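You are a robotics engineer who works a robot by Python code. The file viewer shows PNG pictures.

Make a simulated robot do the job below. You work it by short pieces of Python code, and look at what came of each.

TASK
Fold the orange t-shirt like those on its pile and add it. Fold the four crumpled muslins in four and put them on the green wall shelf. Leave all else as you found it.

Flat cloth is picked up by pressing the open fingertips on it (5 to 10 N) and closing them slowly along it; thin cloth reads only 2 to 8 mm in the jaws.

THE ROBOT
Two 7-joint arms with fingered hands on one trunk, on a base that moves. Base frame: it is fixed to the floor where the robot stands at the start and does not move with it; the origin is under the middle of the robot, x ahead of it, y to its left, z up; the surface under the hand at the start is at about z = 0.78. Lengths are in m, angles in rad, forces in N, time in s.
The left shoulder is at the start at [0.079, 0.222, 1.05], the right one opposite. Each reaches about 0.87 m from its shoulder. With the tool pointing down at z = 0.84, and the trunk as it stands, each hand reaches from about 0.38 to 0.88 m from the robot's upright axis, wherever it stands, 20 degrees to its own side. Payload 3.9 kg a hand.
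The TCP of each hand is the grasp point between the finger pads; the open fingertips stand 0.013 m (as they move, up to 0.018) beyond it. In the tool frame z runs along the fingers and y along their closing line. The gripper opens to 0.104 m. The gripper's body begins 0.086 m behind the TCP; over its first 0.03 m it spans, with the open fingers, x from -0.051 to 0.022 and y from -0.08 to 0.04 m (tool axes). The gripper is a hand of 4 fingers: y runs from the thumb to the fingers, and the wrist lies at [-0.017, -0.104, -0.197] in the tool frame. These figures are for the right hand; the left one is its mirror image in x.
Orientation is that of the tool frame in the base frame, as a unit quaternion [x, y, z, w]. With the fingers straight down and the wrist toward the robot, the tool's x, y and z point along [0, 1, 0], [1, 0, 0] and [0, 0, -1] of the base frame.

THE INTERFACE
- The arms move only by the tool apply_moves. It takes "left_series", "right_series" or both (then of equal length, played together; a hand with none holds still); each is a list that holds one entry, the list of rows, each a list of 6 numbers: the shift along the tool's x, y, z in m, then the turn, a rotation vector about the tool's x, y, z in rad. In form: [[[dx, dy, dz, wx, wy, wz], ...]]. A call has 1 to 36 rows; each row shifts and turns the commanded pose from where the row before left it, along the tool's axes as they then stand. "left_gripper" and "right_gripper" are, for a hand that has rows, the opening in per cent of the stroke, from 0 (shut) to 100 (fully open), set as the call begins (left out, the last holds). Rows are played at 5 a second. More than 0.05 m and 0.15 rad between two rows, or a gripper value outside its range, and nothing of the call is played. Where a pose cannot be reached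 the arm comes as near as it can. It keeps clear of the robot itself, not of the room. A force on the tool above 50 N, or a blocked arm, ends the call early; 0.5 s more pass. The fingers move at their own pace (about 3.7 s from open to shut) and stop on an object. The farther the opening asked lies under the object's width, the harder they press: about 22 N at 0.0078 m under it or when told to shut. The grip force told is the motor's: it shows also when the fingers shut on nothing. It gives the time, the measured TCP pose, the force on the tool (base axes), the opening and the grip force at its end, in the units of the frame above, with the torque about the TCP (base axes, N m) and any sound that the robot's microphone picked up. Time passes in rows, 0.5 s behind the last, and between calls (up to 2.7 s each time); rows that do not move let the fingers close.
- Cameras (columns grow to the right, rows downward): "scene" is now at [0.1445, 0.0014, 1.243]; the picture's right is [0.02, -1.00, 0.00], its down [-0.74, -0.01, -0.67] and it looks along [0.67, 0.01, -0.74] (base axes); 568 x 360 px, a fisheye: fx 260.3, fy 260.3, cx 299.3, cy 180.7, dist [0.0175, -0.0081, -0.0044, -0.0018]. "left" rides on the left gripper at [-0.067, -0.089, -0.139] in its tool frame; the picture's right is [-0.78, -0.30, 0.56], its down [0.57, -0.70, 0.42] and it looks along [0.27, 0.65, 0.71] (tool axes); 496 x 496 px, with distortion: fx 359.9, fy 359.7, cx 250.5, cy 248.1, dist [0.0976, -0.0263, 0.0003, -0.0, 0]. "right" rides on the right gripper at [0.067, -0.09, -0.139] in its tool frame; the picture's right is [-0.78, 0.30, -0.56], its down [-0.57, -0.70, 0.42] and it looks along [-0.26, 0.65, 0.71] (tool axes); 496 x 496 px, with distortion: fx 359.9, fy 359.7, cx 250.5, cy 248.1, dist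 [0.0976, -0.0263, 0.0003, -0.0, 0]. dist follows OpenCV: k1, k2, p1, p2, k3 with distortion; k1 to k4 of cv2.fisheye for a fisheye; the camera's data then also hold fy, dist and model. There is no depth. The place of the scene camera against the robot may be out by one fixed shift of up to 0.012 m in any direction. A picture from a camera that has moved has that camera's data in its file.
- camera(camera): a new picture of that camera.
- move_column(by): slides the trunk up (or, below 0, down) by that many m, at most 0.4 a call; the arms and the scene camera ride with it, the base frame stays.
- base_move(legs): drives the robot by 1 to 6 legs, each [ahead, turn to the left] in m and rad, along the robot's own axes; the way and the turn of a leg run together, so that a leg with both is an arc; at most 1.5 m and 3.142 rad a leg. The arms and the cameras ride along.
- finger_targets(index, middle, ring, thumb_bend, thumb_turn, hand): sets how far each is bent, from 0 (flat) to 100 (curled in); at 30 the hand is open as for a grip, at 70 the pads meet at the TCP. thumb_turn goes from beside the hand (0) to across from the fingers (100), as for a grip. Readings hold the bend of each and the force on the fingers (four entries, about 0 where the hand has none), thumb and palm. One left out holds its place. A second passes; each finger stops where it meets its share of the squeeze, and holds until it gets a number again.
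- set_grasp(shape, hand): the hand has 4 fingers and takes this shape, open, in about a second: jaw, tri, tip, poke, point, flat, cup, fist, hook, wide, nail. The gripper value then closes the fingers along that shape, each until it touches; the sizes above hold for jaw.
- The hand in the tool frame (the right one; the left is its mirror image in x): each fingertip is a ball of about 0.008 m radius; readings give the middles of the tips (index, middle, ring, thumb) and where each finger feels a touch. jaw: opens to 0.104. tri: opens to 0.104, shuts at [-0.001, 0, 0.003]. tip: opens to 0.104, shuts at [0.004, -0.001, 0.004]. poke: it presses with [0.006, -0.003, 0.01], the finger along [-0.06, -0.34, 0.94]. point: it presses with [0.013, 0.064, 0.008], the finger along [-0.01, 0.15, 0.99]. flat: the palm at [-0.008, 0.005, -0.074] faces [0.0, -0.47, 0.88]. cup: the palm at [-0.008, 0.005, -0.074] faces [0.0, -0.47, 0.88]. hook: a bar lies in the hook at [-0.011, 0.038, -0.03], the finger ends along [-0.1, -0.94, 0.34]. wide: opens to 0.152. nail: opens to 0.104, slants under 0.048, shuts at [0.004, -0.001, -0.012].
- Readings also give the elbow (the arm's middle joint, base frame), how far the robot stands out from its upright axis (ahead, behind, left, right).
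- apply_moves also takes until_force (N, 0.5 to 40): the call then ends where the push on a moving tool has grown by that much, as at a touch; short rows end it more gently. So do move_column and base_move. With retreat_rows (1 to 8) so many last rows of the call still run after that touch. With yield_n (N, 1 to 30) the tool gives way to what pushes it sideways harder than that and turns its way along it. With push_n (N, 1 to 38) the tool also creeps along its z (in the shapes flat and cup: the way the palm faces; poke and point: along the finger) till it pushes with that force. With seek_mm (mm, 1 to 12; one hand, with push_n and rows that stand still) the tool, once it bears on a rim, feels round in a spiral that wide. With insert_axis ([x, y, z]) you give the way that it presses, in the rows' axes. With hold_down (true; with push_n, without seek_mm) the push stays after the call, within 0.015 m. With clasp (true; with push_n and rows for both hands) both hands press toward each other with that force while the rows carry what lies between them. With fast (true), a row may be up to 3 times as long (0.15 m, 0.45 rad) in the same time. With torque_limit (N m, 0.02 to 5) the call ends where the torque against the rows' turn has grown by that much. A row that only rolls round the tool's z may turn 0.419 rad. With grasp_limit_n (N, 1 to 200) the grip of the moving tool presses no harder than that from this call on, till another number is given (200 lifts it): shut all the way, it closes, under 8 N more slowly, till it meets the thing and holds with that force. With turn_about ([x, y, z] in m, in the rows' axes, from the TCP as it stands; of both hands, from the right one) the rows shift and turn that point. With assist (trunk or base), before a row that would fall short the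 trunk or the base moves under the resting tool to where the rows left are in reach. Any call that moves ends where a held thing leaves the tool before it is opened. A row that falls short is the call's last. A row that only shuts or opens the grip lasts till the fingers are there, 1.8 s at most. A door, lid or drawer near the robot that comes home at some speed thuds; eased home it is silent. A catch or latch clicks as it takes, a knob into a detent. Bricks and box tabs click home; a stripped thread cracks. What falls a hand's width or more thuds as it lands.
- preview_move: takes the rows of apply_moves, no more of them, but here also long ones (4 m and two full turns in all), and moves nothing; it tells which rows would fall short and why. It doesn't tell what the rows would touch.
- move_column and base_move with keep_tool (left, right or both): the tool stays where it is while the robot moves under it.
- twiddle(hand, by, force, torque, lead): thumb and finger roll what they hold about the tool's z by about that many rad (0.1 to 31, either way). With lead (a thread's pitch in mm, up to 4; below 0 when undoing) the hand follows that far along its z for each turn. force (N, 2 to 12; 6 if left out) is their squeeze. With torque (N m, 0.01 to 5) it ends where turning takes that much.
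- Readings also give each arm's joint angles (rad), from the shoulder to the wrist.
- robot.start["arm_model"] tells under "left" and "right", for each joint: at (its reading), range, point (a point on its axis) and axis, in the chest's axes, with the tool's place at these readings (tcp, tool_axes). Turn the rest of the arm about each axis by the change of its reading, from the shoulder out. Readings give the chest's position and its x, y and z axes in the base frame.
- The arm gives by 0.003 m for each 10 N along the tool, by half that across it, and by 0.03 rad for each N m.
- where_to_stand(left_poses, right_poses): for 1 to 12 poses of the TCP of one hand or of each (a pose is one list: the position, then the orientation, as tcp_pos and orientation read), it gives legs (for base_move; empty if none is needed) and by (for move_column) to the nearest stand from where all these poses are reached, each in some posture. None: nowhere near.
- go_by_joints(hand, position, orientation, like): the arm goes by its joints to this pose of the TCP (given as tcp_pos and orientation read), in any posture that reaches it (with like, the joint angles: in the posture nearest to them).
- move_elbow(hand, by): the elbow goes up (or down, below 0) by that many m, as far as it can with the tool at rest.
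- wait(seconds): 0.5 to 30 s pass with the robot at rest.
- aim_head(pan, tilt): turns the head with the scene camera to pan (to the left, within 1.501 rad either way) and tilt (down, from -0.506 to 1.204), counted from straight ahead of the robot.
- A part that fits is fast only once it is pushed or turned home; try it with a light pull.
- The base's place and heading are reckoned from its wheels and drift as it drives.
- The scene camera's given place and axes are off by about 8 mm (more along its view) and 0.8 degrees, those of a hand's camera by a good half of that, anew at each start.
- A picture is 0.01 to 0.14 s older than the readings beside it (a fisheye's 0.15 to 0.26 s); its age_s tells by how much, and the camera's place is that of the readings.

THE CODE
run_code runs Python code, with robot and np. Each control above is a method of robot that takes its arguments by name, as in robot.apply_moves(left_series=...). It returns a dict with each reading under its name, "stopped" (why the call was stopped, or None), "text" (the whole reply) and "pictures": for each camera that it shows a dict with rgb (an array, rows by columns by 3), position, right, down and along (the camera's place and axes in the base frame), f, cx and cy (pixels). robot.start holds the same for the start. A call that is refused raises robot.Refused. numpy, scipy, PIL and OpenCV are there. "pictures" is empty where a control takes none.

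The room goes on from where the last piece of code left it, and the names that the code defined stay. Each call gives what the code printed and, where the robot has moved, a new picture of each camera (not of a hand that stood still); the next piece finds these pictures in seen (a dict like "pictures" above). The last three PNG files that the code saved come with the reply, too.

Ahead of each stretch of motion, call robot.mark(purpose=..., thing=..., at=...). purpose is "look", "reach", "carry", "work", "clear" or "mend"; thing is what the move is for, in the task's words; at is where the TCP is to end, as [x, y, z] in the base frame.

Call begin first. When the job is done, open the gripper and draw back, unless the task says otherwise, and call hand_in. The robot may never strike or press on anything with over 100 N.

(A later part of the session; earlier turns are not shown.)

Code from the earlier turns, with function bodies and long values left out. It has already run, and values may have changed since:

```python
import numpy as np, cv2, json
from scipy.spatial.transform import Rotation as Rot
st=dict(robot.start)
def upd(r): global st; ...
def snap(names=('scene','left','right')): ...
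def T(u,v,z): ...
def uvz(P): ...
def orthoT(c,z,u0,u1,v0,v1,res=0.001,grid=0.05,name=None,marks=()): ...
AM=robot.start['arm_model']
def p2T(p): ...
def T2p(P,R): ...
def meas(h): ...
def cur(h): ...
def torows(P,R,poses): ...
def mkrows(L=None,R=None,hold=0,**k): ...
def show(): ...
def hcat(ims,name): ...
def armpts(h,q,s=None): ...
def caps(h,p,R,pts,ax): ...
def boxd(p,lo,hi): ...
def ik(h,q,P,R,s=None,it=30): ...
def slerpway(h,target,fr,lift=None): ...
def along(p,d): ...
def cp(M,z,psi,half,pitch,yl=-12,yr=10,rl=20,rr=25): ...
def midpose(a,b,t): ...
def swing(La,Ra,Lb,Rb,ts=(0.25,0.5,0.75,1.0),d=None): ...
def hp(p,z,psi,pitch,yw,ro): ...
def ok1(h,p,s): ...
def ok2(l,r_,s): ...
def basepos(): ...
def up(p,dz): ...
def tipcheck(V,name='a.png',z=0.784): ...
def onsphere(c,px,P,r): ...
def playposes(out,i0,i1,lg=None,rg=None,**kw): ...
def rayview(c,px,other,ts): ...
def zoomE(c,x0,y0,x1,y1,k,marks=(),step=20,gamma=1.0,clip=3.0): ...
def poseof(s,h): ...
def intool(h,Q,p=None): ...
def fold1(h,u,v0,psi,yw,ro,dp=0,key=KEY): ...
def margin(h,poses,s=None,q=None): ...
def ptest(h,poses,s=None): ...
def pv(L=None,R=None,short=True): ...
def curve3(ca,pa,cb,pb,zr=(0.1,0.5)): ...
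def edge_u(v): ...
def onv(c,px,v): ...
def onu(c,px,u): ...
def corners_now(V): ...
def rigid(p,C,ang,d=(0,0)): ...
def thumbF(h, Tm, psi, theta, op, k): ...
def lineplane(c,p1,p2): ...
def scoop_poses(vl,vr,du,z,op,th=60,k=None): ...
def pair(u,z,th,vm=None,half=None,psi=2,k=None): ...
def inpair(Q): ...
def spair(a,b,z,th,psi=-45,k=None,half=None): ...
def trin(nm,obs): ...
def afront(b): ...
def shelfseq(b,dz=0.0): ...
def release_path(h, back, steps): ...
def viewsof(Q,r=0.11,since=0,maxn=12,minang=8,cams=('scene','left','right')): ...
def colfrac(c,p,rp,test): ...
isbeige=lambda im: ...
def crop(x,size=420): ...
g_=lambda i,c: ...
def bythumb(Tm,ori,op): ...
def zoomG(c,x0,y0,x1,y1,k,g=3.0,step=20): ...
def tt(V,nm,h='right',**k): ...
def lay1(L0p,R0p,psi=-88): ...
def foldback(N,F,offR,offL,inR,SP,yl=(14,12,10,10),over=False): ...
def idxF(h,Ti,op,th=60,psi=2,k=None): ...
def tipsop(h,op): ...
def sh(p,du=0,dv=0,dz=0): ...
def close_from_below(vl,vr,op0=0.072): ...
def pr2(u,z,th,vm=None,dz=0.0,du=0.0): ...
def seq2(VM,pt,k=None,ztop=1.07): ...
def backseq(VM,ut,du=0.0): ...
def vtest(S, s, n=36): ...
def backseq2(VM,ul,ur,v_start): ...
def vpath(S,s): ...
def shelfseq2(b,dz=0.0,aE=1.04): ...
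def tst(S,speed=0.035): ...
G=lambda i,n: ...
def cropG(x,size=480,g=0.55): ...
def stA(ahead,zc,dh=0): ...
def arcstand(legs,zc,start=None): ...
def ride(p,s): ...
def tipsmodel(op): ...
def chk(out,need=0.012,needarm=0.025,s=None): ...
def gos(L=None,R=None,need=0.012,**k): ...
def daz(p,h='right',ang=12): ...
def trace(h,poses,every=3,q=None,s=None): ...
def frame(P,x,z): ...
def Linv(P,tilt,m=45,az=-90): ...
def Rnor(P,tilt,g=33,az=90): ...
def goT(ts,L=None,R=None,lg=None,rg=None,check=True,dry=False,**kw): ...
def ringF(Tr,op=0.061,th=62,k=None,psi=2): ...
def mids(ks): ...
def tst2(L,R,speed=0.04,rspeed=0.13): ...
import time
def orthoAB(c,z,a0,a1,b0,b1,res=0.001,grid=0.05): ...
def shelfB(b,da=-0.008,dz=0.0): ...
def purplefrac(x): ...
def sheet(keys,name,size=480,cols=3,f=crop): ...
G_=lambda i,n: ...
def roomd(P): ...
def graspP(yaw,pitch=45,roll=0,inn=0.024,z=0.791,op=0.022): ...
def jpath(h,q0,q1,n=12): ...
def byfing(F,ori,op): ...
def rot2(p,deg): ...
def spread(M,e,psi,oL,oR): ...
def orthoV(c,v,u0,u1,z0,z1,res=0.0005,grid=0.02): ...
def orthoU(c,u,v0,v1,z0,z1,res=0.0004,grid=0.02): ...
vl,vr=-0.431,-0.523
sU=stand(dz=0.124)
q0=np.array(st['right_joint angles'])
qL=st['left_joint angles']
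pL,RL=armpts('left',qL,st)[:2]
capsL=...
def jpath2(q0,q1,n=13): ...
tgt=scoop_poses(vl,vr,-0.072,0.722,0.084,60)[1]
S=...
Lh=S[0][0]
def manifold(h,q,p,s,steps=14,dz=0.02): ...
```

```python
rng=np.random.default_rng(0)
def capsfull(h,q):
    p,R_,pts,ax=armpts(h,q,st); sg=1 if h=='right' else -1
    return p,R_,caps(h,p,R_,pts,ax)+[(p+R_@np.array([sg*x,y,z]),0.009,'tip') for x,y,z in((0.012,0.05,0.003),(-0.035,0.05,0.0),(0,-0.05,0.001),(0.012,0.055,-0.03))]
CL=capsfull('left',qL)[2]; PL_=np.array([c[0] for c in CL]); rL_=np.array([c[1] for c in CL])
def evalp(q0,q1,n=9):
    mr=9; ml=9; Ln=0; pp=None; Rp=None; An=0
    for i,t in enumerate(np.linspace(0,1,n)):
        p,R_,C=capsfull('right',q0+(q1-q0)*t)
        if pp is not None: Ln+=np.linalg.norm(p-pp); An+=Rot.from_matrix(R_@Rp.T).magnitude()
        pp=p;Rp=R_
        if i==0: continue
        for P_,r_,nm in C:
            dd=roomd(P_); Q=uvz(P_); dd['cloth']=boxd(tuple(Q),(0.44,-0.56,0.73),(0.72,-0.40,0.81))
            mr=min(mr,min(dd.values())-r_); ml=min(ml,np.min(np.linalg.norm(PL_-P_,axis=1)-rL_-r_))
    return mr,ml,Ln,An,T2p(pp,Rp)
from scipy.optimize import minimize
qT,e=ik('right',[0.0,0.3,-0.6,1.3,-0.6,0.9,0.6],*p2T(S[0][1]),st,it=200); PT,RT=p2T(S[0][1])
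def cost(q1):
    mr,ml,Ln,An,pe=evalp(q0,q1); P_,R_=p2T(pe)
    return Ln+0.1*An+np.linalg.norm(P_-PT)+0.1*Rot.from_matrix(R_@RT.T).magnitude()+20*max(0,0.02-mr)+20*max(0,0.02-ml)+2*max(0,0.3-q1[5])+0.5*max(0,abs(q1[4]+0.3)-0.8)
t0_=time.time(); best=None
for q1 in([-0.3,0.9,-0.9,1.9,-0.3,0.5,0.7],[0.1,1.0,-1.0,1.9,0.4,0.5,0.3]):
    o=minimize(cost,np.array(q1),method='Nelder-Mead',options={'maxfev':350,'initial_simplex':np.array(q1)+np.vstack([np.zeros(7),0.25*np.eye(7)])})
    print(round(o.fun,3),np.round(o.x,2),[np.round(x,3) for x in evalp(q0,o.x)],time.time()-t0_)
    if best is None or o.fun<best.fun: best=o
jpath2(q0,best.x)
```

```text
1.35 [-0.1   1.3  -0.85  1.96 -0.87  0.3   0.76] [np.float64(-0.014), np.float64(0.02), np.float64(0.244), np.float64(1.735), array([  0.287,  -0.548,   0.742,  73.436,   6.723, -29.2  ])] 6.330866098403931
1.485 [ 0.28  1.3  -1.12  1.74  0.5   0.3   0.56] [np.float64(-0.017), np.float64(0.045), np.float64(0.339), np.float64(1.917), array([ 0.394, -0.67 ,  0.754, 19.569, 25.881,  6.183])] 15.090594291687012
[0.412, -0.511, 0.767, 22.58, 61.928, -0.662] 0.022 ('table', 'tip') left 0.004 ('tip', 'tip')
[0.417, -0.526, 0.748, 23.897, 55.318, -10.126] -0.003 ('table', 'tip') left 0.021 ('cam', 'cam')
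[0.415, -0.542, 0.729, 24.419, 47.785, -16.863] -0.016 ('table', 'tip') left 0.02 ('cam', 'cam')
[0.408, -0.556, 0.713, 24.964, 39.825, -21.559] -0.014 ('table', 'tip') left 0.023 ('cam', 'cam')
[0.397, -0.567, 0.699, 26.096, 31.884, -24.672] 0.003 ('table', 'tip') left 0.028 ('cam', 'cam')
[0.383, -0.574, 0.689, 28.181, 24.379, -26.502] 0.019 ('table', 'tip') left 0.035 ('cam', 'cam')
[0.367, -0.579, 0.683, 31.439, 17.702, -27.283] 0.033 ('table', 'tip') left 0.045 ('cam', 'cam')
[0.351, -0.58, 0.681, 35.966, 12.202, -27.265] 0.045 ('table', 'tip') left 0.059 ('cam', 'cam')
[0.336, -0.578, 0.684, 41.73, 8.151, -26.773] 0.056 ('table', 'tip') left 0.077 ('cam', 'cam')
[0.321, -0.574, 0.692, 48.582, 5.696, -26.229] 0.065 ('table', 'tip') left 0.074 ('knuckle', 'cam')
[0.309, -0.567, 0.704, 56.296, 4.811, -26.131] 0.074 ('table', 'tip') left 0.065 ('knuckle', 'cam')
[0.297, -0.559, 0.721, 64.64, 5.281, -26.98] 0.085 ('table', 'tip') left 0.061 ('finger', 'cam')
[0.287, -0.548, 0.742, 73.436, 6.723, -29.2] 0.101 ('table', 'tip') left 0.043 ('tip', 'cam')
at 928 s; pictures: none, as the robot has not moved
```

```python
pre2=scoop_poses(vl,vr-0.006,-0.075,0.725,0.08,60)[1]
qT,e=ik('right',[0.0,0.45,-0.7,1.4,-0.3,0.8,0.5],*p2T(pre2),st,it=200); print(np.round(qT,2))
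P0_,R0_=armpts('right',q0,st)[:2]
def cost2(x,verb=False):
    qV,e=ik('right',q0,*p2T(x*np.array([1,1,1,100,100,100])),st,it=25)
    P_,R_=armpts('right',qV,st)[:2]
    mr,ml,Ln,An,pe=evalp(qT,qV,n=8)
    c=Ln+0.1*An+np.linalg.norm(P_-P0_)+0.1*Rot.from_matrix(R_@R0_.T).magnitude()+20*max(0,0.022-mr)+20*max(0,0.015-ml)+20*e+2*max(0,qV[6]-2.9)
    if verb: print(np.round(x,3),np.round(qV,2),round(e,3),np.round([mr,ml,Ln,An,c],3)); return qV
    return c
best=None
for x0 in([0.36,-0.60,0.80,0.30,0.35,-0.1],[0.33,-0.62,0.85,0.2,0.5,-0.1],[0.36,-0.58,0.78,0.55,0.25,-0.25]):
    o=minimize(cost2,np.array(x0),method='Nelder-Mead',options={'maxfev':300,'initial_simplex':np.array(x0)+np.vstack([np.zeros(6),np.diag([0.04,0.04,0.04,0.15,0.15,0.15])])})
    cost2(o.x,True)
    if best is None or o.fun<best.fun: best=o
qV=cost2(best.x,True); jpath2(qV,qT)
```

```text
[-0.27  0.47 -0.52  1.54 -0.22  0.71  0.45]
[ 0.342 -0.545  0.824  0.418  0.099 -0.219] [ 1.2   1.5  -2.12  2.22 -0.9  -0.4   1.7 ] 0.0 [ 0.017 -0.013  0.378  1.525  1.377]
[ 0.377 -0.532  0.745 -0.585  1.072  0.402] [ 0.29  0.26 -1.24  0.43 -2.08 -2.    2.78] 0.0 [0.022 0.015 0.607 3.304 1.083]
[ 0.301 -0.534  0.831  0.551  0.055 -0.257] [ 1.21  1.61 -2.16  2.3  -1.07 -0.25  1.6 ] 0.0 [ 0.02  -0.015  0.389  1.592  1.432]
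[ 0.377 -0.532  0.745 -0.585  1.072  0.402] [ 0.29  0.26 -1.24  0.43 -2.08 -2.    2.78] 0.0 [0.022 0.015 0.607 3.304 1.083]
[0.377, -0.532, 0.745, 121.434, 72.789, -139.717] 0.056 ('table', 'tip') left 0.035 ('knuckle', 'cam')
[0.399, -0.574, 0.709, 56.19, 74.996, -89.235] 0.016 ('table', 'tip') left 0.046 ('forearm', 'cam')
[0.404, -0.611, 0.664, 12.425, 64.016, -55.901] 0.033 ('table', 'tip') left 0.037 ('forearm', 'cam')
[0.396, -0.633, 0.616, -4.887, 48.748, -44.396] 0.076 ('table', 'tip') left 0.03 ('forearm', 'cam')
[0.382, -0.637, 0.571, -12.227, 33.369, -37.736] 0.1 ('table', 'knuckle') left 0.027 ('forearm', 'cam')
[0.368, -0.625, 0.536, -13.862, 19.896, -31.018] 0.117 ('table', 'knuckle') left 0.022 ('wrist', 'cam')
[0.359, -0.6, 0.515, -11.113, 10.169, -22.734] 0.128 ('table', 'knuckle') left 0.027 ('wrist', 'cam')
[0.359, -0.568, 0.513, -5.202, 5.906, -13.066] 0.128 ('table', 'knuckle') left 0.039 ('wrist', 'cam')
[0.367, -0.537, 0.531, 1.918, 8.05, -3.61] 0.112 ('table', 'knuckle') left 0.047 ('wrist', 'cam')
[0.381, -0.513, 0.568, 8.261, 16.191, 3.604] 0.081 ('table', 'knuckle') left 0.033 ('cam', 'cam')
[0.396, -0.5, 0.623, 12.985, 28.895, 7.252] 0.049 ('table', 'knuckle') left 0.017 ('cam', 'cam')
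[0.407, -0.503, 0.691, 16.723, 44.493, 6.524] 0.01 ('table', 'tip') left 0.019 ('cam', 'cam')
[0.408, -0.521, 0.769, 22.32, 61.432, -0.769] 0.024 ('table', 'tip') left 0.013 ('tip', 'tip')
at 928 s; pictures: none, as the robot has not moved
```

```python
rs=[]
for u_ in(0.33,0.37):
 for v_ in(-0.58,-0.64):
  for z in(0.80,0.88):
   for yaw in(-25,0,20):
    for pt in(15,35,55):
     for ro in(-20,10):
        x=np.array([u_,v_,z,yaw/100,pt/100,ro/100]); rs.append((cost2(x),x))
rs.sort(key=lambda t:t[0])
for c_,x in rs[:6]: cost2(x,True)
x0=rs[0][1]
o=minimize(cost2,np.array(x0),method='Nelder-Mead',options={'maxfev':250,'initial_simplex':np.array(x0)+np.vstack([np.zeros(6),np.diag([0.02,0.02,0.02,0.08,0.08,0.08])])})
qV=cost2(o.x,True); jpath2(qV,qT)
```

```text
[ 0.37 -0.58  0.88  0.2   0.15  0.1 ] [ 0.34  1.58 -0.95  2.06 -0.82  0.21  2.16] 0.0 [0.012 0.011 0.155 1.056 0.76 ]
[ 0.33 -0.58  0.88  0.2   0.15  0.1 ] [-0.08  1.62 -0.6   2.15 -0.77  0.22  2.05] 0.0 [0.005 0.026 0.15  0.914 0.824]
[ 0.37 -0.64  0.88  0.2   0.15  0.1 ] [ 0.16  1.56 -0.74  1.94 -0.64  0.36  1.94] 0.0 [0.005 0.022 0.169 0.968 0.866]
[ 0.33 -0.64  0.88  0.2   0.15  0.1 ] [-0.22  1.58 -0.41  2.01 -0.62  0.38  1.87] 0.0 [0.005 0.042 0.19  0.868 0.895]
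[ 0.33 -0.64  0.88  0.    0.15  0.1 ] [-0.37  1.65 -0.25  2.1  -1.34  0.1   2.84] 0.0 [0.006 0.043 0.22  1.01  0.923]
[ 0.37 -0.58  0.88  0.2   0.15 -0.2 ] [ 1.18  1.59 -2.03  2.38 -0.53 -0.66  1.61] 0.0 [ 0.012 -0.017  0.362  1.555  1.576]
[ 0.377 -0.549  0.868  0.309  0.111  0.129] [ 0.7   1.49 -1.28  1.97 -0.77  0.37  2.1 ] 0.0 [0.022 0.018 0.204 1.267 0.539]
[0.377, -0.549, 0.868, 30.886, 11.084, 12.926] 0.081 ('table', 'tip') left 0.054 ('tip', 'tip')
[0.382, -0.527, 0.858, 35.218, 14.55, 13.36] 0.074 ('table', 'tip') left 0.035 ('tip', 'tip')
[0.387, -0.508, 0.851, 38.716, 18.741, 13.498] 0.07 ('table', 'tip') left 0.024 ('tip', 'tip')
[0.393, -0.49, 0.845, 41.334, 23.492, 13.265] 0.069 ('table', 'tip') left 0.024 ('tip', 'tip')
[0.399, -0.475, 0.841, 43.05, 28.628, 12.632] 0.069 ('table', 'tip') left 0.031 ('tip', 'tip')
[0.405, -0.465, 0.837, 43.85, 33.962, 11.611] 0.061 ('table', 'tip') left 0.023 ('tip', 'finger')
[0.412, -0.458, 0.834, 43.72, 39.308, 10.243] 0.051 ('table', 'tip') left 0.018 ('tip', 'finger')
[0.418, -0.457, 0.83, 42.636, 44.481, 8.598] 0.041 ('table', 'tip') left 0.021 ('tip', 'finger')
[0.423, -0.46, 0.824, 40.564, 49.297, 6.769] 0.033 ('table', 'tip') left 0.021 ('tip', 'tip')
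[0.425, -0.469, 0.816, 37.468, 53.573, 4.861] 0.029 ('table', 'tip') left 0.023 ('finger', 'tip')
[0.425, -0.483, 0.804, 33.333, 57.131, 2.969] 0.028 ('table', 'tip') left 0.019 ('tip', 'tip')
[0.419, -0.5, 0.788, 28.219, 59.801, 1.122] 0.033 ('table', 'tip') left 0.008 ('tip', 'tip')
[0.408, -0.521, 0.769, 22.32, 61.432, -0.769] 0.024 ('table', 'tip') left 0.013 ('tip', 'tip')
at 928 s; pictures: none, as the robot has not moved
```

```python
okv=[]
for via in([0.37,-0.58,0.88,20,15,10],[0.36,-0.58,0.91,20,15,10],[0.36,-0.58,0.91,30,25,5],[0.35,-0.60,0.90,10,20,10],[0.36,-0.58,0.93,25,35,10],[0.37,-0.57,0.88,30,10,0],[0.36,-0.6,0.93,20,10,20],[0.35,-0.6,0.95,35,30,0]):
  for v2 in([0.385,-0.55,0.83,35,40,10],[0.38,-0.57,0.80,15,35,10]):
      Rw=[via,v2,pre2,S[2][1]]
      a={'right_series':[torows(*meas('right'),mkrows(None,Rw,speed=0.045,rspeed=0.14)[1]['right'])]}
      try: t=robot.preview_move(**a)['text'].split('\n')[0]
      except Exception as ex: t=str(ex)
      q=q0.copy(); qs=[]
      for p in mkrows(None,Rw,speed=0.045,rspeed=0.14)[1]['right']: q,e=ik('right',q,*p2T(p),st,it=40); qs.append(q)
      print(via,v2[3],len(qs),t[:100],np.round(qs[-1],1))
```

```text
[0.37, -0.58, 0.88, 20, 15, 10] 35 28 right hand would fall short: row 4, 5, 6, 7, 8, 9, 13, 14, 15, 16 (row 4: joint 7 at its end (1 is a [-0.1  0.2 -0.3  1.2 -0.6  0.8  0.7]
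[0.37, -0.58, 0.88, 20, 15, 10] 15 27 right hand would fall short: row 3, 4, 5, 6, 7, 8, 13, 14, 15, 16, 25, 26, 27 (row 3: joint 7 at its [-0.1  0.1 -0.3  1.2 -0.7  0.8  0.7]
[0.36, -0.58, 0.91, 20, 15, 10] 35 28 right hand would fall short: row 4, 5, 6, 7, 8, 9, 13, 14, 15, 16 (row 4: joint 7 at its end (1 is a [-0.1  0.2 -0.4  1.3 -0.6  0.8  0.7]
[0.36, -0.58, 0.91, 20, 15, 10] 15 27 right hand would fall short: row 3, 4, 5, 6, 7, 8, 13, 14, 15, 16, 25, 26, 27 (row 3: joint 7 at its [-0.1  0.1 -0.3  1.2 -0.7  0.8  0.7]
[0.36, -0.58, 0.91, 30, 25, 5] 35 22 right hand would fall short: row 4, 5, 6, 7, 10, 11, 12 (row 4: joint 3, 7 at its end (1 is at the s [ 0.9  0.8 -2.   1.2 -1.6 -1.2  3. ]
[0.36, -0.58, 0.91, 30, 25, 5] 15 21 right hand would fall short: row 3, 4, 5, 6, 8, 12, 20, 21 (row 3: joint 7 at its end (1 is at the s [ 0.9  0.8 -2.   1.2 -1.6 -1.2  3. ]
[0.35, -0.6, 0.9, 10, 20, 10] 35 25 right hand would fall short: row 6, 8, 11, 12, 13, 14, 15 (row 6: joint 7 at its end (1 is at the sh [-0.1  0.1 -0.2  1.2 -0.8  0.8  0.7]
[0.35, -0.6, 0.9, 10, 20, 10] 15 24 right hand would fall short: row 4, 5, 6, 8, 12, 13, 14 (row 4: joint 7 at its end (1 is at the shou [-0.1  0.1 -0.2  1.2 -0.8  0.8  0.8]
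[0.36, -0.58, 0.93, 25, 35, 10] 35 19 right hand would fall short: row 3, 4, 5, 6, 8, 9, 10 (row 3: joint 3, 7 at its end (1 is at the sho [ 0.9  0.8 -2.   1.2 -1.6 -1.2  3. ]
[0.36, -0.58, 0.93, 25, 35, 10] 15 19 right hand would fall short: row 2, 3, 4, 5, 8, 14, 15, 16, 17, 18, 19 (row 2: joint 7 at its end (1 [ 0.9  0.8 -2.   1.2 -1.6 -1.2  3. ]
[0.37, -0.57, 0.88, 30, 10, 0] 35 30 right hand would fall short: row 7, 8, 9, 11, 14, 15, 16, 17, 18, 19 (row 7: joint 7 at its end (1 i [-0.   0.4 -0.6  1.3 -0.2  0.7  0.4]
[0.37, -0.57, 0.88, 30, 10, 0] 15 30 right hand would fall short: row 7, 9, 11, 16, 17, 18, 19, 20 (row 7: joint 7 at its end (1 is at th [-0.1  0.2 -0.4  1.3 -0.5  0.7  0.6]
[0.36, -0.6, 0.93, 20, 10, 20] 35 31 right hand would fall short: row 2, 3, 4, 5, 6, 7, 8, 9, 10, 11, 19, 20, 21, 22, 23, 24, 25, 26, 28, [-0.1  0.2 -0.3  1.2 -0.6  0.8  0.7]
[0.36, -0.6, 0.93, 20, 10, 20] 15 31 right hand would fall short: row 2, 3, 4, 5, 6, 7, 8, 9, 10, 18, 19, 20, 21, 22, 23, 24, 25, 26, 28, [-0.1  0.1 -0.2  1.2 -0.7  0.8  0.7]
[0.35, -0.6, 0.95, 35, 30, 0] 35 22 right hand would fall short: row 3, 4, 5, 6, 7, 8, 9, 10, 11, 12 (row 3: joint 3, 7 at its end (1 is [ 0.9  0.8 -2.   1.2 -1.6 -1.2  3. ]
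[0.35, -0.6, 0.95, 35, 30, 0] 15 22 right hand would fall short: row 3, 4, 5, 6, 7, 12, 13, 21, 22 (row 3: joint 3, 7 at its end (1 is a [ 0.9  0.8 -2.   1.2 -1.6 -1.2  3. ]
at 928 s; pictures: scene
```

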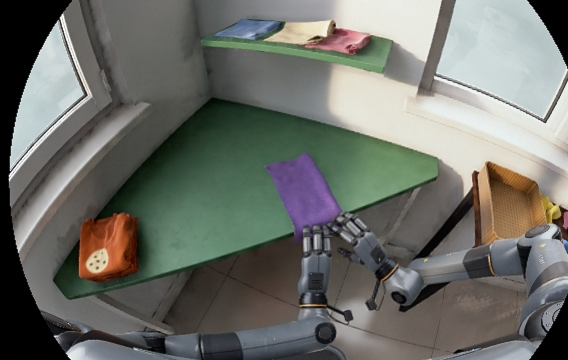

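```python
def cost3(qV,verb=False):
    a1=evalp(q0,qV,n=8); a2=evalp(qT,qV,n=8)
    c=a1[2]+a2[2]+0.1*(a1[3]+a2[3])+20*(max(0,0.024-a1[0])+max(0,0.024-a2[0])+max(0,0.016-a1[1])+max(0,0.016-a2[1]))+0.03*(np.abs(qV-q0).sum()+np.abs(qV-qT).sum())
    if verb: print(np.round(qV,2),np.round(a1[:4],3),np.round(a2[:4],3),round(c,3))
    return c
best=None
for x0 in([0.7,1.49,-1.28,1.97,-0.77,0.37,2.1],[0.4,1.4,-1.2,2.0,-1.0,0.0,2.0]):
    o=minimize(cost3,np.array(x0),method='Nelder-Mead',options={'maxfev':450,'initial_simplex':np.array(x0)+np.vstack([np.zeros(7),0.15*np.eye(7)])})
    cost3(o.x,True)
    if best is None or o.fun<best.fun: best=o
qV=best.x; jpath2(q0,qV,9); jpath2(qV,qT,9)
```

```text
[ 0.52  1.6  -0.98  2.45 -1.82 -0.34  2.8 ] [0.024 0.025 0.316 0.496] [0.024 0.017 0.314 0.977] 1.144
[ 0.31  1.68 -1.1   2.76 -0.85 -0.74  1.86] [0.024 0.025 0.321 0.765] [0.024 0.016 0.302 0.875] 1.177
[0.412, -0.511, 0.767, 22.58, 61.928, -0.662] 0.022 ('table', 'tip') left 0.004 ('tip', 'tip')
[0.421, -0.508, 0.796, 17.92, 60.986, 2.764] 0.032 ('table', 'tip') left 0.021 ('tip', 'tip')
[0.429, -0.503, 0.83, 16.078, 60.335, 4.297] 0.026 ('table', 'tip') left 0.034 ('tip', 'tip')
[0.432, -0.497, 0.868, 17.026, 59.924, 3.862] 0.045 ('table', 'tip') left 0.025 ('tip', 'tip')
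[0.431, -0.488, 0.908, 20.758, 59.548, 1.355] 0.081 ('table', 'tip') left 0.033 ('tip', 'tip')
[0.424, -0.474, 0.947, 27.132, 58.839, -3.19] 0.12 ('table', 'tip') left 0.061 ('tip', 'tip')
[0.41, -0.457, 0.983, 35.641, 57.318, -9.358] 0.159 ('table', 'tip') left 0.095 ('tip', 'tip')
[0.389, -0.435, 1.013, 45.324, 54.511, -16.249] 0.195 ('table', 'tip') left 0.118 ('tip', 'knuckle')
[0.361, -0.41, 1.035, 55.054, 50.108, -22.752] 0.228 ('table', 'tip') left 0.134 ('tip', 'knuckle')
[0.361, -0.41, 1.035, 55.054, 50.108, -22.752] 0.228 ('table', 'tip') left 0.134 ('tip', 'knuckle')
[0.393, -0.433, 0.999, 49.276, 44.344, -21.531] 0.187 ('table', 'tip') left 0.111 ('tip', 'knuckle')
[0.414, -0.45, 0.959, 45.707, 39.072, -18.823] 0.147 ('table', 'tip') left 0.083 ('tip', 'tip')
[0.426, -0.46, 0.921, 44.203, 35.785, -15.051] 0.11 ('table', 'tip') left 0.05 ('tip', 'tip')
[0.43, -0.466, 0.886, 43.827, 35.707, -10.84] 0.076 ('table', 'tip') left 0.025 ('tip', 'tip')
[0.431, -0.47, 0.855, 43.092, 39.281, -7.028] 0.047 ('table', 'tip') left 0.018 ('tip', 'tip')
[0.429, -0.479, 0.828, 40.326, 45.901, -4.25] 0.029 ('table', 'tip') left 0.025 ('tip', 'tip')
[0.423, -0.495, 0.801, 33.895, 54.01, -2.444] 0.031 ('table', 'tip') left 0.018 ('tip', 'tip')
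[0.408, -0.521, 0.769, 22.32, 61.432, -0.769] 0.024 ('table', 'tip') left 0.013 ('tip', 'tip')
at 928 s; pictures: none, as the robot has not moved
```

```python
Laside=sh(cur('left'),-0.01,0.07,0.0)
qL2,e=ik('left',qL,*p2T(Laside),st,it=100); CL=capsfull('left',qL2)[2]; PL_=np.array([c[0] for c in CL]); rL_=np.array([c[1] for c in CL]); capsL=CL
pre2=scoop_poses(vl,vr-0.012,-0.095,0.727,0.08,57)[1]
qT,e=ik('right',[0.0,0.5,-0.7,1.5,-0.2,0.7,0.5],*p2T(pre2),st,it=200); print(np.round(qT,2))
rgR=np.array(AM['right']['range'])
def cost3(qV,verb=False):
    a1=evalp(q0,qV,n=8); a2=evalp(qT,qV,n=8)
    c=a1[2]+a2[2]+0.1*(a1[3]+a2[3])+20*(max(0,0.027-a1[0])+max(0,0.035-a2[0])+max(0,0.025-a1[1])+max(0,0.025-a2[1]))+0.03*(np.abs(qV-q0).sum()+np.abs(qV-qT).sum())
    c+=5*np.maximum(0,qV-(rgR[:,1]-0.2)).sum()
    if verb: print(np.round(qV,2),np.round(a1[:4],3),np.round(a2[:4],3),round(c,3))
    return c
best=None
for x0 in([0.7,1.49,-1.28,1.97,-0.77,0.37,2.1],[0.4,1.3,-1.2,2.0,-1.1,-0.2,2.0],[0.3,1.2,-1.0,2.0,-1.4,-0.3,2.4]):
    o=minimize(cost3,np.array(x0),method='Nelder-Mead',options={'maxfev':500,'initial_simplex':np.array(x0)+np.vstack([np.zeros(7),0.15*np.eye(7)])})
    cost3(o.x,True)
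    if best is None or o.fun<best.fun: best=o
qV=best.x; jpath2(q0,qV,9); jpath2(qV,qT,9)
```

```text
[-0.31  0.56 -0.55  1.63 -0.15  0.65  0.44]
[ 0.35  1.53 -0.63  2.31 -1.85  0.27  2.68] [0.007 0.082 0.23  0.909] [0.035 0.072 0.202 1.058] 1.371
[ 1.01  1.53 -1.53  2.31 -1.47 -0.28  2.8 ] [0.015 0.085 0.258 0.513] [0.03  0.025 0.284 0.999] 1.411
[ 0.3   1.45 -0.63  2.31 -1.68  0.24  2.7 ] [0.007 0.08  0.252 0.8  ] [0.035 0.075 0.217 0.833] 1.374
[0.412, -0.511, 0.767, 22.58, 61.928, -0.662] 0.022 ('table', 'tip') left 0.074 ('tip', 'tip')
[0.429, -0.51, 0.783, 19.315, 57.967, 0.447] 0.028 ('table', 'tip') left 0.08 ('tip', 'tip')
[0.442, -0.511, 0.805, 19.26, 54.289, -0.469] 0.015 ('table', 'tip') left 0.092 ('tip', 'tip')
[0.451, -0.512, 0.833, 21.84, 50.712, -3.086] 0.013 ('table', 'tip') left 0.107 ('tip', 'tip')
[0.453, -0.513, 0.862, 26.517, 46.864, -7.121] 0.039 ('table', 'tip') left 0.113 ('tip', 'tip')
[0.448, -0.513, 0.892, 32.639, 42.26, -12.165] 0.072 ('table', 'tip') left 0.125 ('tip', 'tip')
[0.436, -0.511, 0.92, 39.448, 36.424, -17.658] 0.105 ('table', 'tip') left 0.14 ('tip', 'tip')
[0.416, -0.508, 0.943, 46.221, 29.013, -23.03] 0.138 ('table', 'tip') left 0.143 ('tip', 'tip')
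[0.391, -0.506, 0.96, 52.445, 19.878, -27.862] 0.171 ('table', 'tip') left 0.141 ('tip', 'tip')
[0.391, -0.506, 0.96, 52.445, 19.878, -27.862] 0.171 ('table', 'tip') left 0.141 ('tip', 'tip')
[0.393, -0.501, 0.939, 52.11, 20.592, -22.746] 0.15 ('table', 'tip') left 0.121 ('tip', 'tip')
[0.395, -0.495, 0.919, 52.288, 22.947, -17.74] 0.13 ('table', 'tip') left 0.104 ('tip', 'tip')
[0.397, -0.49, 0.9, 52.268, 27.219, -13.305] 0.109 ('table', 'tip') left 0.09 ('tip', 'tip')
[0.4, -0.488, 0.881, 51.23, 33.237, -9.753] 0.089 ('table', 'tip') left 0.08 ('tip', 'tip')
[0.403, -0.49, 0.861, 48.341, 40.411, -7.076] 0.069 ('table', 'tip') left 0.074 ('tip', 'tip')
[0.404, -0.497, 0.838, 42.75, 47.825, -4.841] 0.054 ('table', 'tip') left 0.073 ('tip', 'tip')
[0.401, -0.51, 0.808, 33.601, 54.322, -2.252] 0.053 ('table', 'tip') left 0.074 ('tip', 'tip')
[0.391, -0.527, 0.77, 20.588, 58.603, 1.23] 0.025 ('table', 'tip') left 0.089 ('tip', 'tip')
at 928 s; pictures: none, as the robot has not moved
```

```python
Rb=[0.375,-0.535,0.80,20,55,-6]
print(tst2([Laside],[Rb]))
robot.mark(purpose='mend',thing='purple muslin',at=list(T(*pre2[:3])))
r=gos(L=[Laside],R=[Rb],speed=0.03); print(r['stopped']); show()
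q0=np.array(st['right_joint angles']); CL=capsfull('left',st['left_joint angles'])[2]; PL_=np.array([c[0] for c in CL]); rL_=np.array([c[1] for c in CL]); capsL=CL
def cost3(qV,verb=False):
    a1=evalp(q0,qV,n=8); a2=evalp(qT,qV,n=8)
    c=a1[2]+a2[2]+0.1*(a1[3]+a2[3])+20*(max(0,0.03-a1[0])+max(0,0.03-a2[0])+max(0,0.03-a1[1])+max(0,0.03-a2[1]))+0.03*(np.abs(qV-q0).sum()+np.abs(qV-qT).sum())
    c+=5*np.maximum(0,qV-(rgR[:,1]-0.2)).sum()
    if verb: print(np.round(qV,2),np.round(a1[:4],3),np.round(a2[:4],3),round(c,3))
    return c
best=None
for x0 in([0.3,1.45,-0.63,2.2,-1.6,0.24,2.5],[0.4,1.3,-1.2,2.0,-1.1,-0.2,2.0],[0.2,1.2,-0.9,1.9,-0.9,0.1,1.6]):
    o=minimize(cost3,np.array(x0),method='Nelder-Mead',options={'maxfev':500,'initial_simplex':np.array(x0)+np.vstack([np.zeros(7),0.15*np.eye(7)])})
    cost3(o.x,True)
    if best is None or o.fun<best.fun: best=o
qV=best.x; jpath2(q0,qV,9); jpath2(qV,qT,9); print('direct'); jpath2(q0,qT,9)
```

```text
(['every row is in reach'], 4)
None
left [  0.3981  -0.3749   0.7674 -29.3253  61.0588  10.4143] F [0.8, -0.2, 0.4] open 0.0823 grip 0.0 ff [0.0, 0.0, 0.0, 0.1, 0.0, 0.0] elb [0.215 0.034 0.924] q [0.007, 0.51, -1.299, 1.873, 1.515, 1.354, -1.429]
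right [ 0.3746 -0.5337  0.8008 20.1988 54.6097 -6.3147] F [0.2, -0.3, 0.1] open 0.0848 grip 0.1 ff [0.0, 0.1, 0.1, 0.1, 0.0, 0.1] elb [ 0.046 -0.763  1.11 ] q [0.761, 1.192, -1.88, 1.738, -1.698, -1.112, 2.779]
clock 929.2 chest [0.1026, -0.2292, 1.1896] base [0.1035, -0.2296, -0.022]
[ 0.22  1.36 -0.63  2.23 -1.7   0.38  2.51] [0.03  0.069 0.161 0.779] [0.03  0.058 0.164 0.998] 0.806
[ 0.15  1.34 -0.55  2.23 -1.7   0.41  2.55] [0.03  0.07  0.17  0.743] [0.03  0.066 0.163 0.958] 0.805
[ 0.09  1.32 -0.52  2.25 -1.7   0.41  2.42] [0.03  0.065 0.171 0.785] [0.03  0.064 0.161 0.965] 0.811
[0.374, -0.533, 0.8, 20.16, 54.475, -6.194] 0.061 ('table', 'tip') left 0.099 ('tip', 'tip')
[0.39, -0.515, 0.807, 19.416, 50.72, -3.93] 0.058 ('table', 'tip') left 0.081 ('tip', 'tip')
[0.403, -0.5, 0.819, 20.441, 47.114, -2.913] 0.06 ('table', 'tip') left 0.072 ('tip', 'tip')
[0.411, -0.488, 0.833, 22.878, 43.576, -2.956] 0.056 ('table', 'tip') left 0.07 ('tip', 'tip')
[0.413, -0.481, 0.85, 26.405, 39.947, -3.9] 0.062 ('table', 'tip') left 0.075 ('tip', 'tip')
[0.411, -0.478, 0.868, 30.696, 36.011, -5.565] 0.077 ('table', 'tip') left 0.081 ('tip', 'tip')
[0.403, -0.478, 0.886, 35.411, 31.538, -7.73] 0.097 ('table', 'tip') left 0.085 ('tip', 'tip')
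[0.39, -0.482, 0.902, 40.218, 26.324, -10.145] 0.12 ('table', 'tip') left 0.09 ('tip', 'tip')
[0.372, -0.49, 0.916, 44.823, 20.218, -12.567] 0.145 ('table', 'tip') left 0.096 ('tip', 'tip')
[0.372, -0.49, 0.916, 44.823, 20.218, -12.567] 0.145 ('table', 'tip') left 0.096 ('tip', 'tip')
[0.374, -0.484, 0.903, 46.064, 22.41, -8.881] 0.133 ('table', 'tip') left 0.085 ('tip', 'tip')
[0.377, -0.48, 0.892, 46.973, 26.236, -5.742] 0.119 ('table', 'tip') left 0.076 ('tip', 'tip')
[0.382, -0.479, 0.88, 47.039, 31.468, -3.38] 0.104 ('table', 'tip') left 0.07 ('tip', 'tip')
[0.388, -0.481, 0.867, 45.805, 37.653, -1.852] 0.088 ('table', 'tip') left 0.067 ('tip', 'tip')
[0.393, -0.487, 0.851, 42.858, 44.183, -0.995] 0.072 ('table', 'tip') left 0.066 ('tip', 'tip')
[0.397, -0.497, 0.831, 37.802, 50.355, -0.447] 0.06 ('table', 'tip') left 0.07 ('tip', 'tip')
[0.397, -0.511, 0.804, 30.334, 55.409, 0.241] 0.056 ('table', 'tip') left 0.075 ('tip', 'tip')
[0.391, -0.527, 0.77, 20.583, 58.595, 1.229] 0.025 ('table', 'tip') left 0.088 ('tip', 'tip')
direct
[0.374, -0.533, 0.8, 20.16, 54.475, -6.194] 0.061 ('table', 'tip') left 0.099 ('tip', 'tip')
[0.395, -0.525, 0.755, 19.42, 42.758, -12.241] 0.002 ('table', 'tip') left 0.074 ('cam', 'cam')
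[0.401, -0.509, 0.716, 19.084, 31.345, -12.813] -0.008 ('table', 'tip') left 0.052 ('cam', 'cam')
[0.398, -0.485, 0.69, 20.811, 22.724, -9.359] 0.008 ('table', 'tip') left 0.041 ('cam', 'cam')
[0.393, -0.458, 0.681, 24.278, 19.38, -3.336] 0.013 ('table', 'finger') left 0.04 ('cam', 'cam')
[0.392, -0.439, 0.689, 27.529, 22.687, 2.92] 0.01 ('table', 'finger') left 0.038 ('knuckle', 'tip')
[0.396, -0.439, 0.711, 28.296, 31.958, 6.901] 0.007 ('table', 'tip') left 0.028 ('tip', 'tip')
[0.4, -0.466, 0.74, 25.593, 44.871, 6.891] -0.016 ('table', 'tip') left 0.035 ('tip', 'tip')
[0.391, -0.527, 0.77, 20.583, 58.595, 1.229] 0.025 ('table', 'tip') left 0.088 ('tip', 'tip')
at 929 s; pictures: scene, right, left
```

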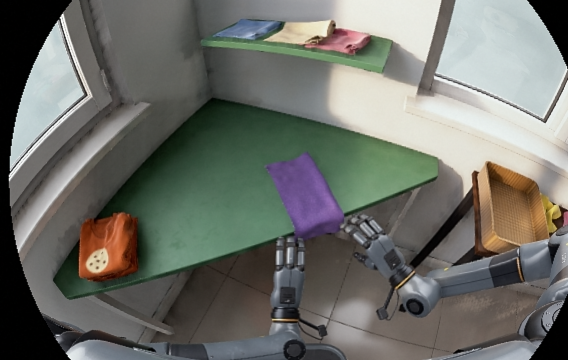

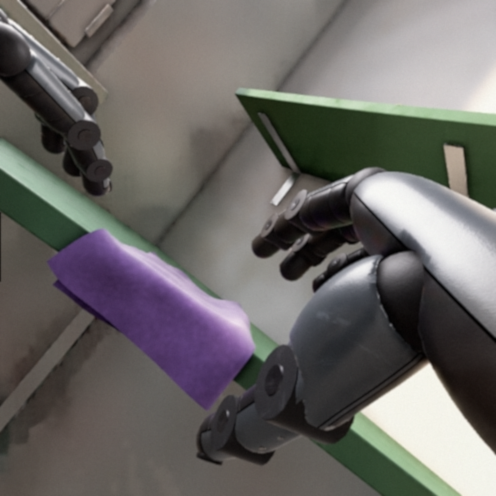

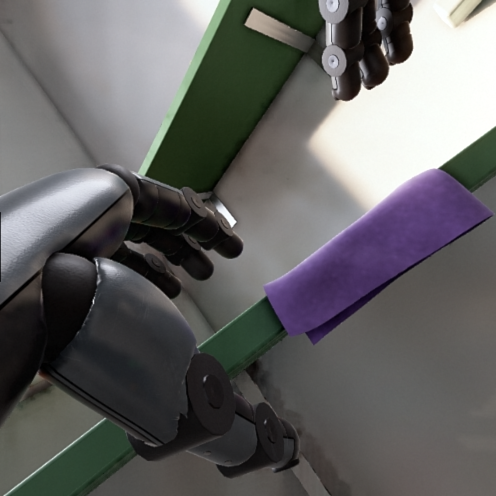

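```python
def gj(h,q):
    p,R_=armpts(h,q,st)[:2]
    return upd(robot.go_by_joints(hand=h,position=p.tolist(),orientation=Rot.from_matrix(R_).as_quat().tolist(),like=[float(x) for x in q]))
r=gj('right',qV); print(r['stopped']); qa=np.array(st['right_joint angles']); print(qa,np.round(qV,2))
ev=evalp(qT,qa,n=12); print(ev)
if ev[0]>0.02 and ev[1]>0.03:
    r=gj('right',qT); print(r['stopped'])
show(); d=snap()
```

```text
None
[ 0.126  1.321 -0.524  2.225 -1.689  0.422  2.527] [ 0.15  1.34 -0.55  2.23 -1.7   0.41  2.55]
(np.float64(0.018815019580792083), np.float64(0.06846585495635002), np.float64(0.16256261872688094), 0.9531775297534153, array([  0.3716,  -0.4895,   0.917 ,  44.8682,  20.3629, -12.3243]))
left [  0.3981  -0.3753   0.7675 -29.201   61.1086  10.3501] F [1.0, -0.1, 0.5] open 0.0823 grip 0.0 ff [0.0, 0.0, 0.0, 0.0, 0.0, 0.1] elb [0.218 0.033 0.924] q [0.017, 0.511, -1.307, 1.869, 1.522, 1.365, -1.429]
right [  0.3714  -0.4898   0.9164  44.8724  20.3198 -12.2751] F [0.2, -0.4, 0.0] open 0.0848 grip 0.2 ff [0.1, 0.0, 0.0, 0.0, 0.1, 0.0] elb [-0.059 -0.758  1.109] q [0.126, 1.321, -0.524, 2.225, -1.689, 0.422, 2.527]
clock 932.0 chest [0.1025, -0.2293, 1.1902] base [0.1034, -0.2296, -0.022]
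at 932 s; pictures: scene, right
```

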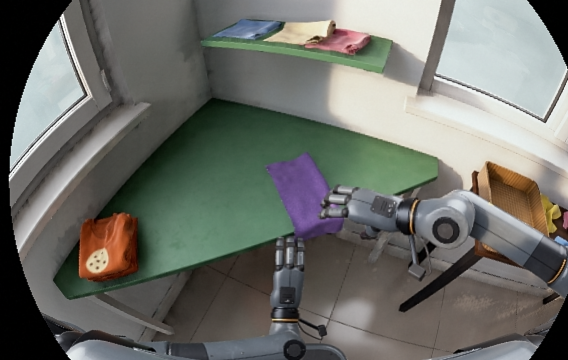

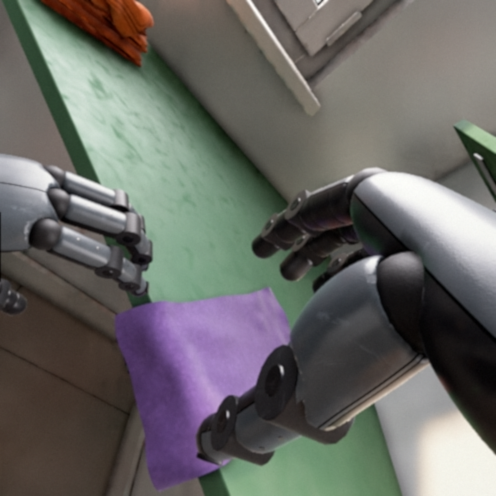

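```python
vl,vr=-0.431,-0.526
S=[scoop_poses(vl,vr,du,z,op,60) for du,z,op in((-0.06,0.722,0.08),(-0.03,0.72,0.08),(0.012,0.722,0.08),(-0.008,0.75,0.07),(-0.012,0.785,0))]
Rw=[[0.385,-0.515,0.86,40,40,-3],[0.40,-0.53,0.79,26,56,0],S[0][1]]
Lw=[sh(cur('left'),0.003,-0.01,0),sh(cur('left'),0.01,-0.045,0),S[0][0]]
print(tst2(Lw+[s[0] for s in S[1:]],Rw+[s[1] for s in S[1:]]))
a,out=mkrows(Lw,Rw,speed=0.035,rspeed=0.11); print(chk(out,0.008)); trace('right',out['right'],every=2)
for h,sg,p in(('left',-1,S[0][0]),('right',1,S[0][1])): print(h,np.round(along(p,[sg*0.0115,0.048,0.004])[:3],4))
```

```text
(['every row is in reach'], 12)
[]
   0 [0.37, -0.49, 0.91, 44.75, 22.38, -11.0] [ 0.09  1.31 -0.53  2.19 -1.55  0.38  2.36] 0.0
   2 [0.38, -0.51, 0.89, 42.89, 32.31, -6.13] [-0.14  1.04 -0.44  2.04 -1.13  0.45  1.73] 0.0
   4 [0.39, -0.52, 0.85, 38.68, 42.28, -2.18] [-0.24  0.75 -0.36  1.85 -0.96  0.61  1.38] 0.0
   6 [0.39, -0.53, 0.81, 30.02, 51.8, -0.49] [-0.32  0.47 -0.3   1.67 -0.83  0.72  1.06] 0.0
   8 [0.41, -0.52, 0.77, 23.26, 59.82, -0.34] [-0.3   0.23 -0.26  1.46 -0.73  0.83  0.79] 0.0
   9 [0.42, -0.52, 0.77, 22.32, 61.43, -0.77] [-0.28  0.18 -0.26  1.41 -0.71  0.85  0.73] 0.0
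left [ 0.4383 -0.4649  0.8049]
right [ 0.4433 -0.4971  0.8062]
at 932 s; pictures: scene
```

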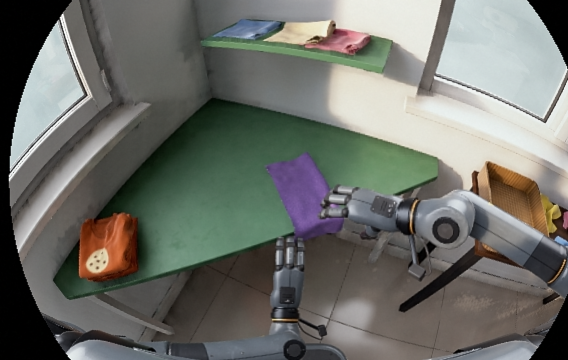

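```python
robot.mark(purpose='reach',thing='purple muslin',at=list(T(0.445,vr,0.795)))
S0=scoop_poses(vl,vr,-0.06,0.723,0.083,60); S1=scoop_poses(vl,vr,-0.02,0.722,0.083,60); S2=scoop_poses(vl,vr,0.012,0.723,0.083,60)
Rw=[[0.385,-0.515,0.86,40,40,-3],[0.40,-0.53,0.79,26,56,0],S0[1],S1[1],S2[1]]
Lw=[sh(cur('left'),0.003,-0.01,0),sh(cur('left'),0.01,-0.042,0),S0[0],S1[0],S2[0]]
r=goT([0.9,1.8,2.4,3.0,3.6],L=Lw,R=Rw); print(r['stopped']); show(); d=snap()
```

```text
None
left [  0.4914  -0.4422   0.7675 -29.0334  61.1262  10.0642] F [0.6, 0.0, 0.3] open 0.0823 grip 0.1 ff [0.0, 0.1, 0.0, 0.0, 0.0, 0.0] elb [ 0.257 -0.03   0.917] q [0.197, 0.349, -1.157, 1.639, 1.663, 1.218, -1.412]
right [ 0.4961 -0.5188  0.7686 22.5832 61.6844 -1.2194] F [0.2, -0.4, -0.2] open 0.0848 grip 0.0 ff [0.1, 0.0, 0.1, 0.0, 0.0, 0.1] elb [-0.013 -0.538  0.905] q [-0.058, 0.225, -0.386, 1.262, -0.496, 0.738, 0.623]
clock 936.5 chest [0.1026, -0.2293, 1.1902] base [0.1034, -0.2296, -0.022]
at 937 s; pictures: scene, right, left
```

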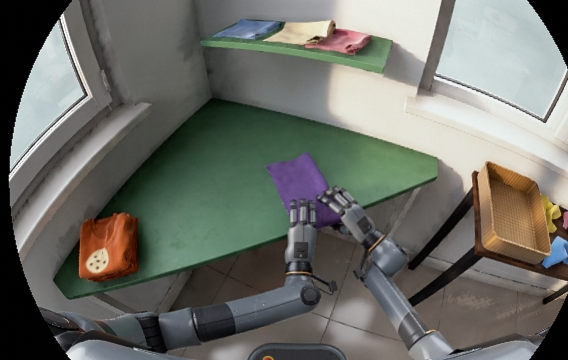

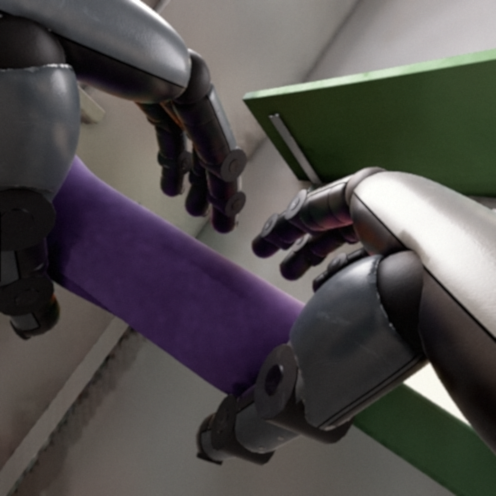

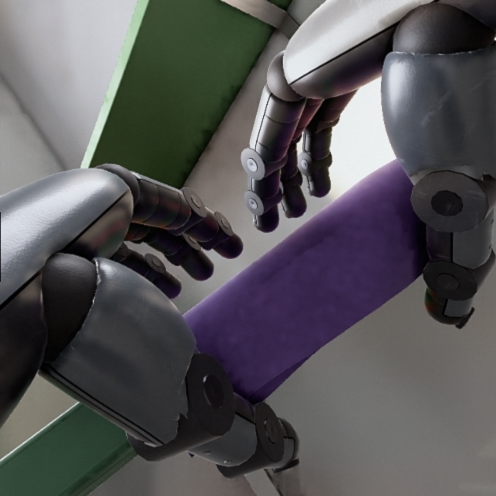

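```python
steps=((0.012,0.734,0.083),(-0.001,0.738,0.083),(-0.013,0.747,0.083),(-0.021,0.759,0.083),(-0.024,0.770,0.083))
S=[scoop_poses(vl,vr,du,z,op,60) for du,z,op in steps]
r=goT([0.4,0.8,1.2,1.6,2.0],L=[s[0] for s in S],R=[s[1] for s in S])
print(r['stopped']); show()
d=snap()
hcat([zoomE(d['left'],150,120,496,496,2),zoomE(d['right'],0,120,346,496,2)],'/tmp/a.png')
orthoT(d['scene'],0.785,0.36,0.76,-0.66,-0.30,res=0.0005,grid=0.02,name='/tmp/o.png')
```

```text
None
left [  0.4547  -0.4425   0.8146 -28.5202  60.4429  10.1449] F [0.9, 0.0, 0.3] open 0.0823 grip 0.0 ff [0.0, 0.0, 0.0, 0.1, 0.0, 0.0] elb [ 0.244 -0.013  0.917] q [0.14, 0.389, -1.171, 1.862, 1.693, 1.251, -1.59]
right [ 0.4608 -0.5174  0.8155 22.0411 61.2875 -0.635 ] F [-0.3, -0.4, 0.1] open 0.0848 grip 0.1 ff [0.1, 0.0, 0.0, 0.0, 0.0, 0.0] elb [-0.064 -0.545  0.913] q [-0.202, 0.321, -0.391, 1.55, -0.543, 0.632, 0.73]
clock 938.9 chest [0.1024, -0.2292, 1.1902] base [0.1034, -0.2296, -0.022]
at 939 s; pictures: scene, right, left, a.png, o.png
```

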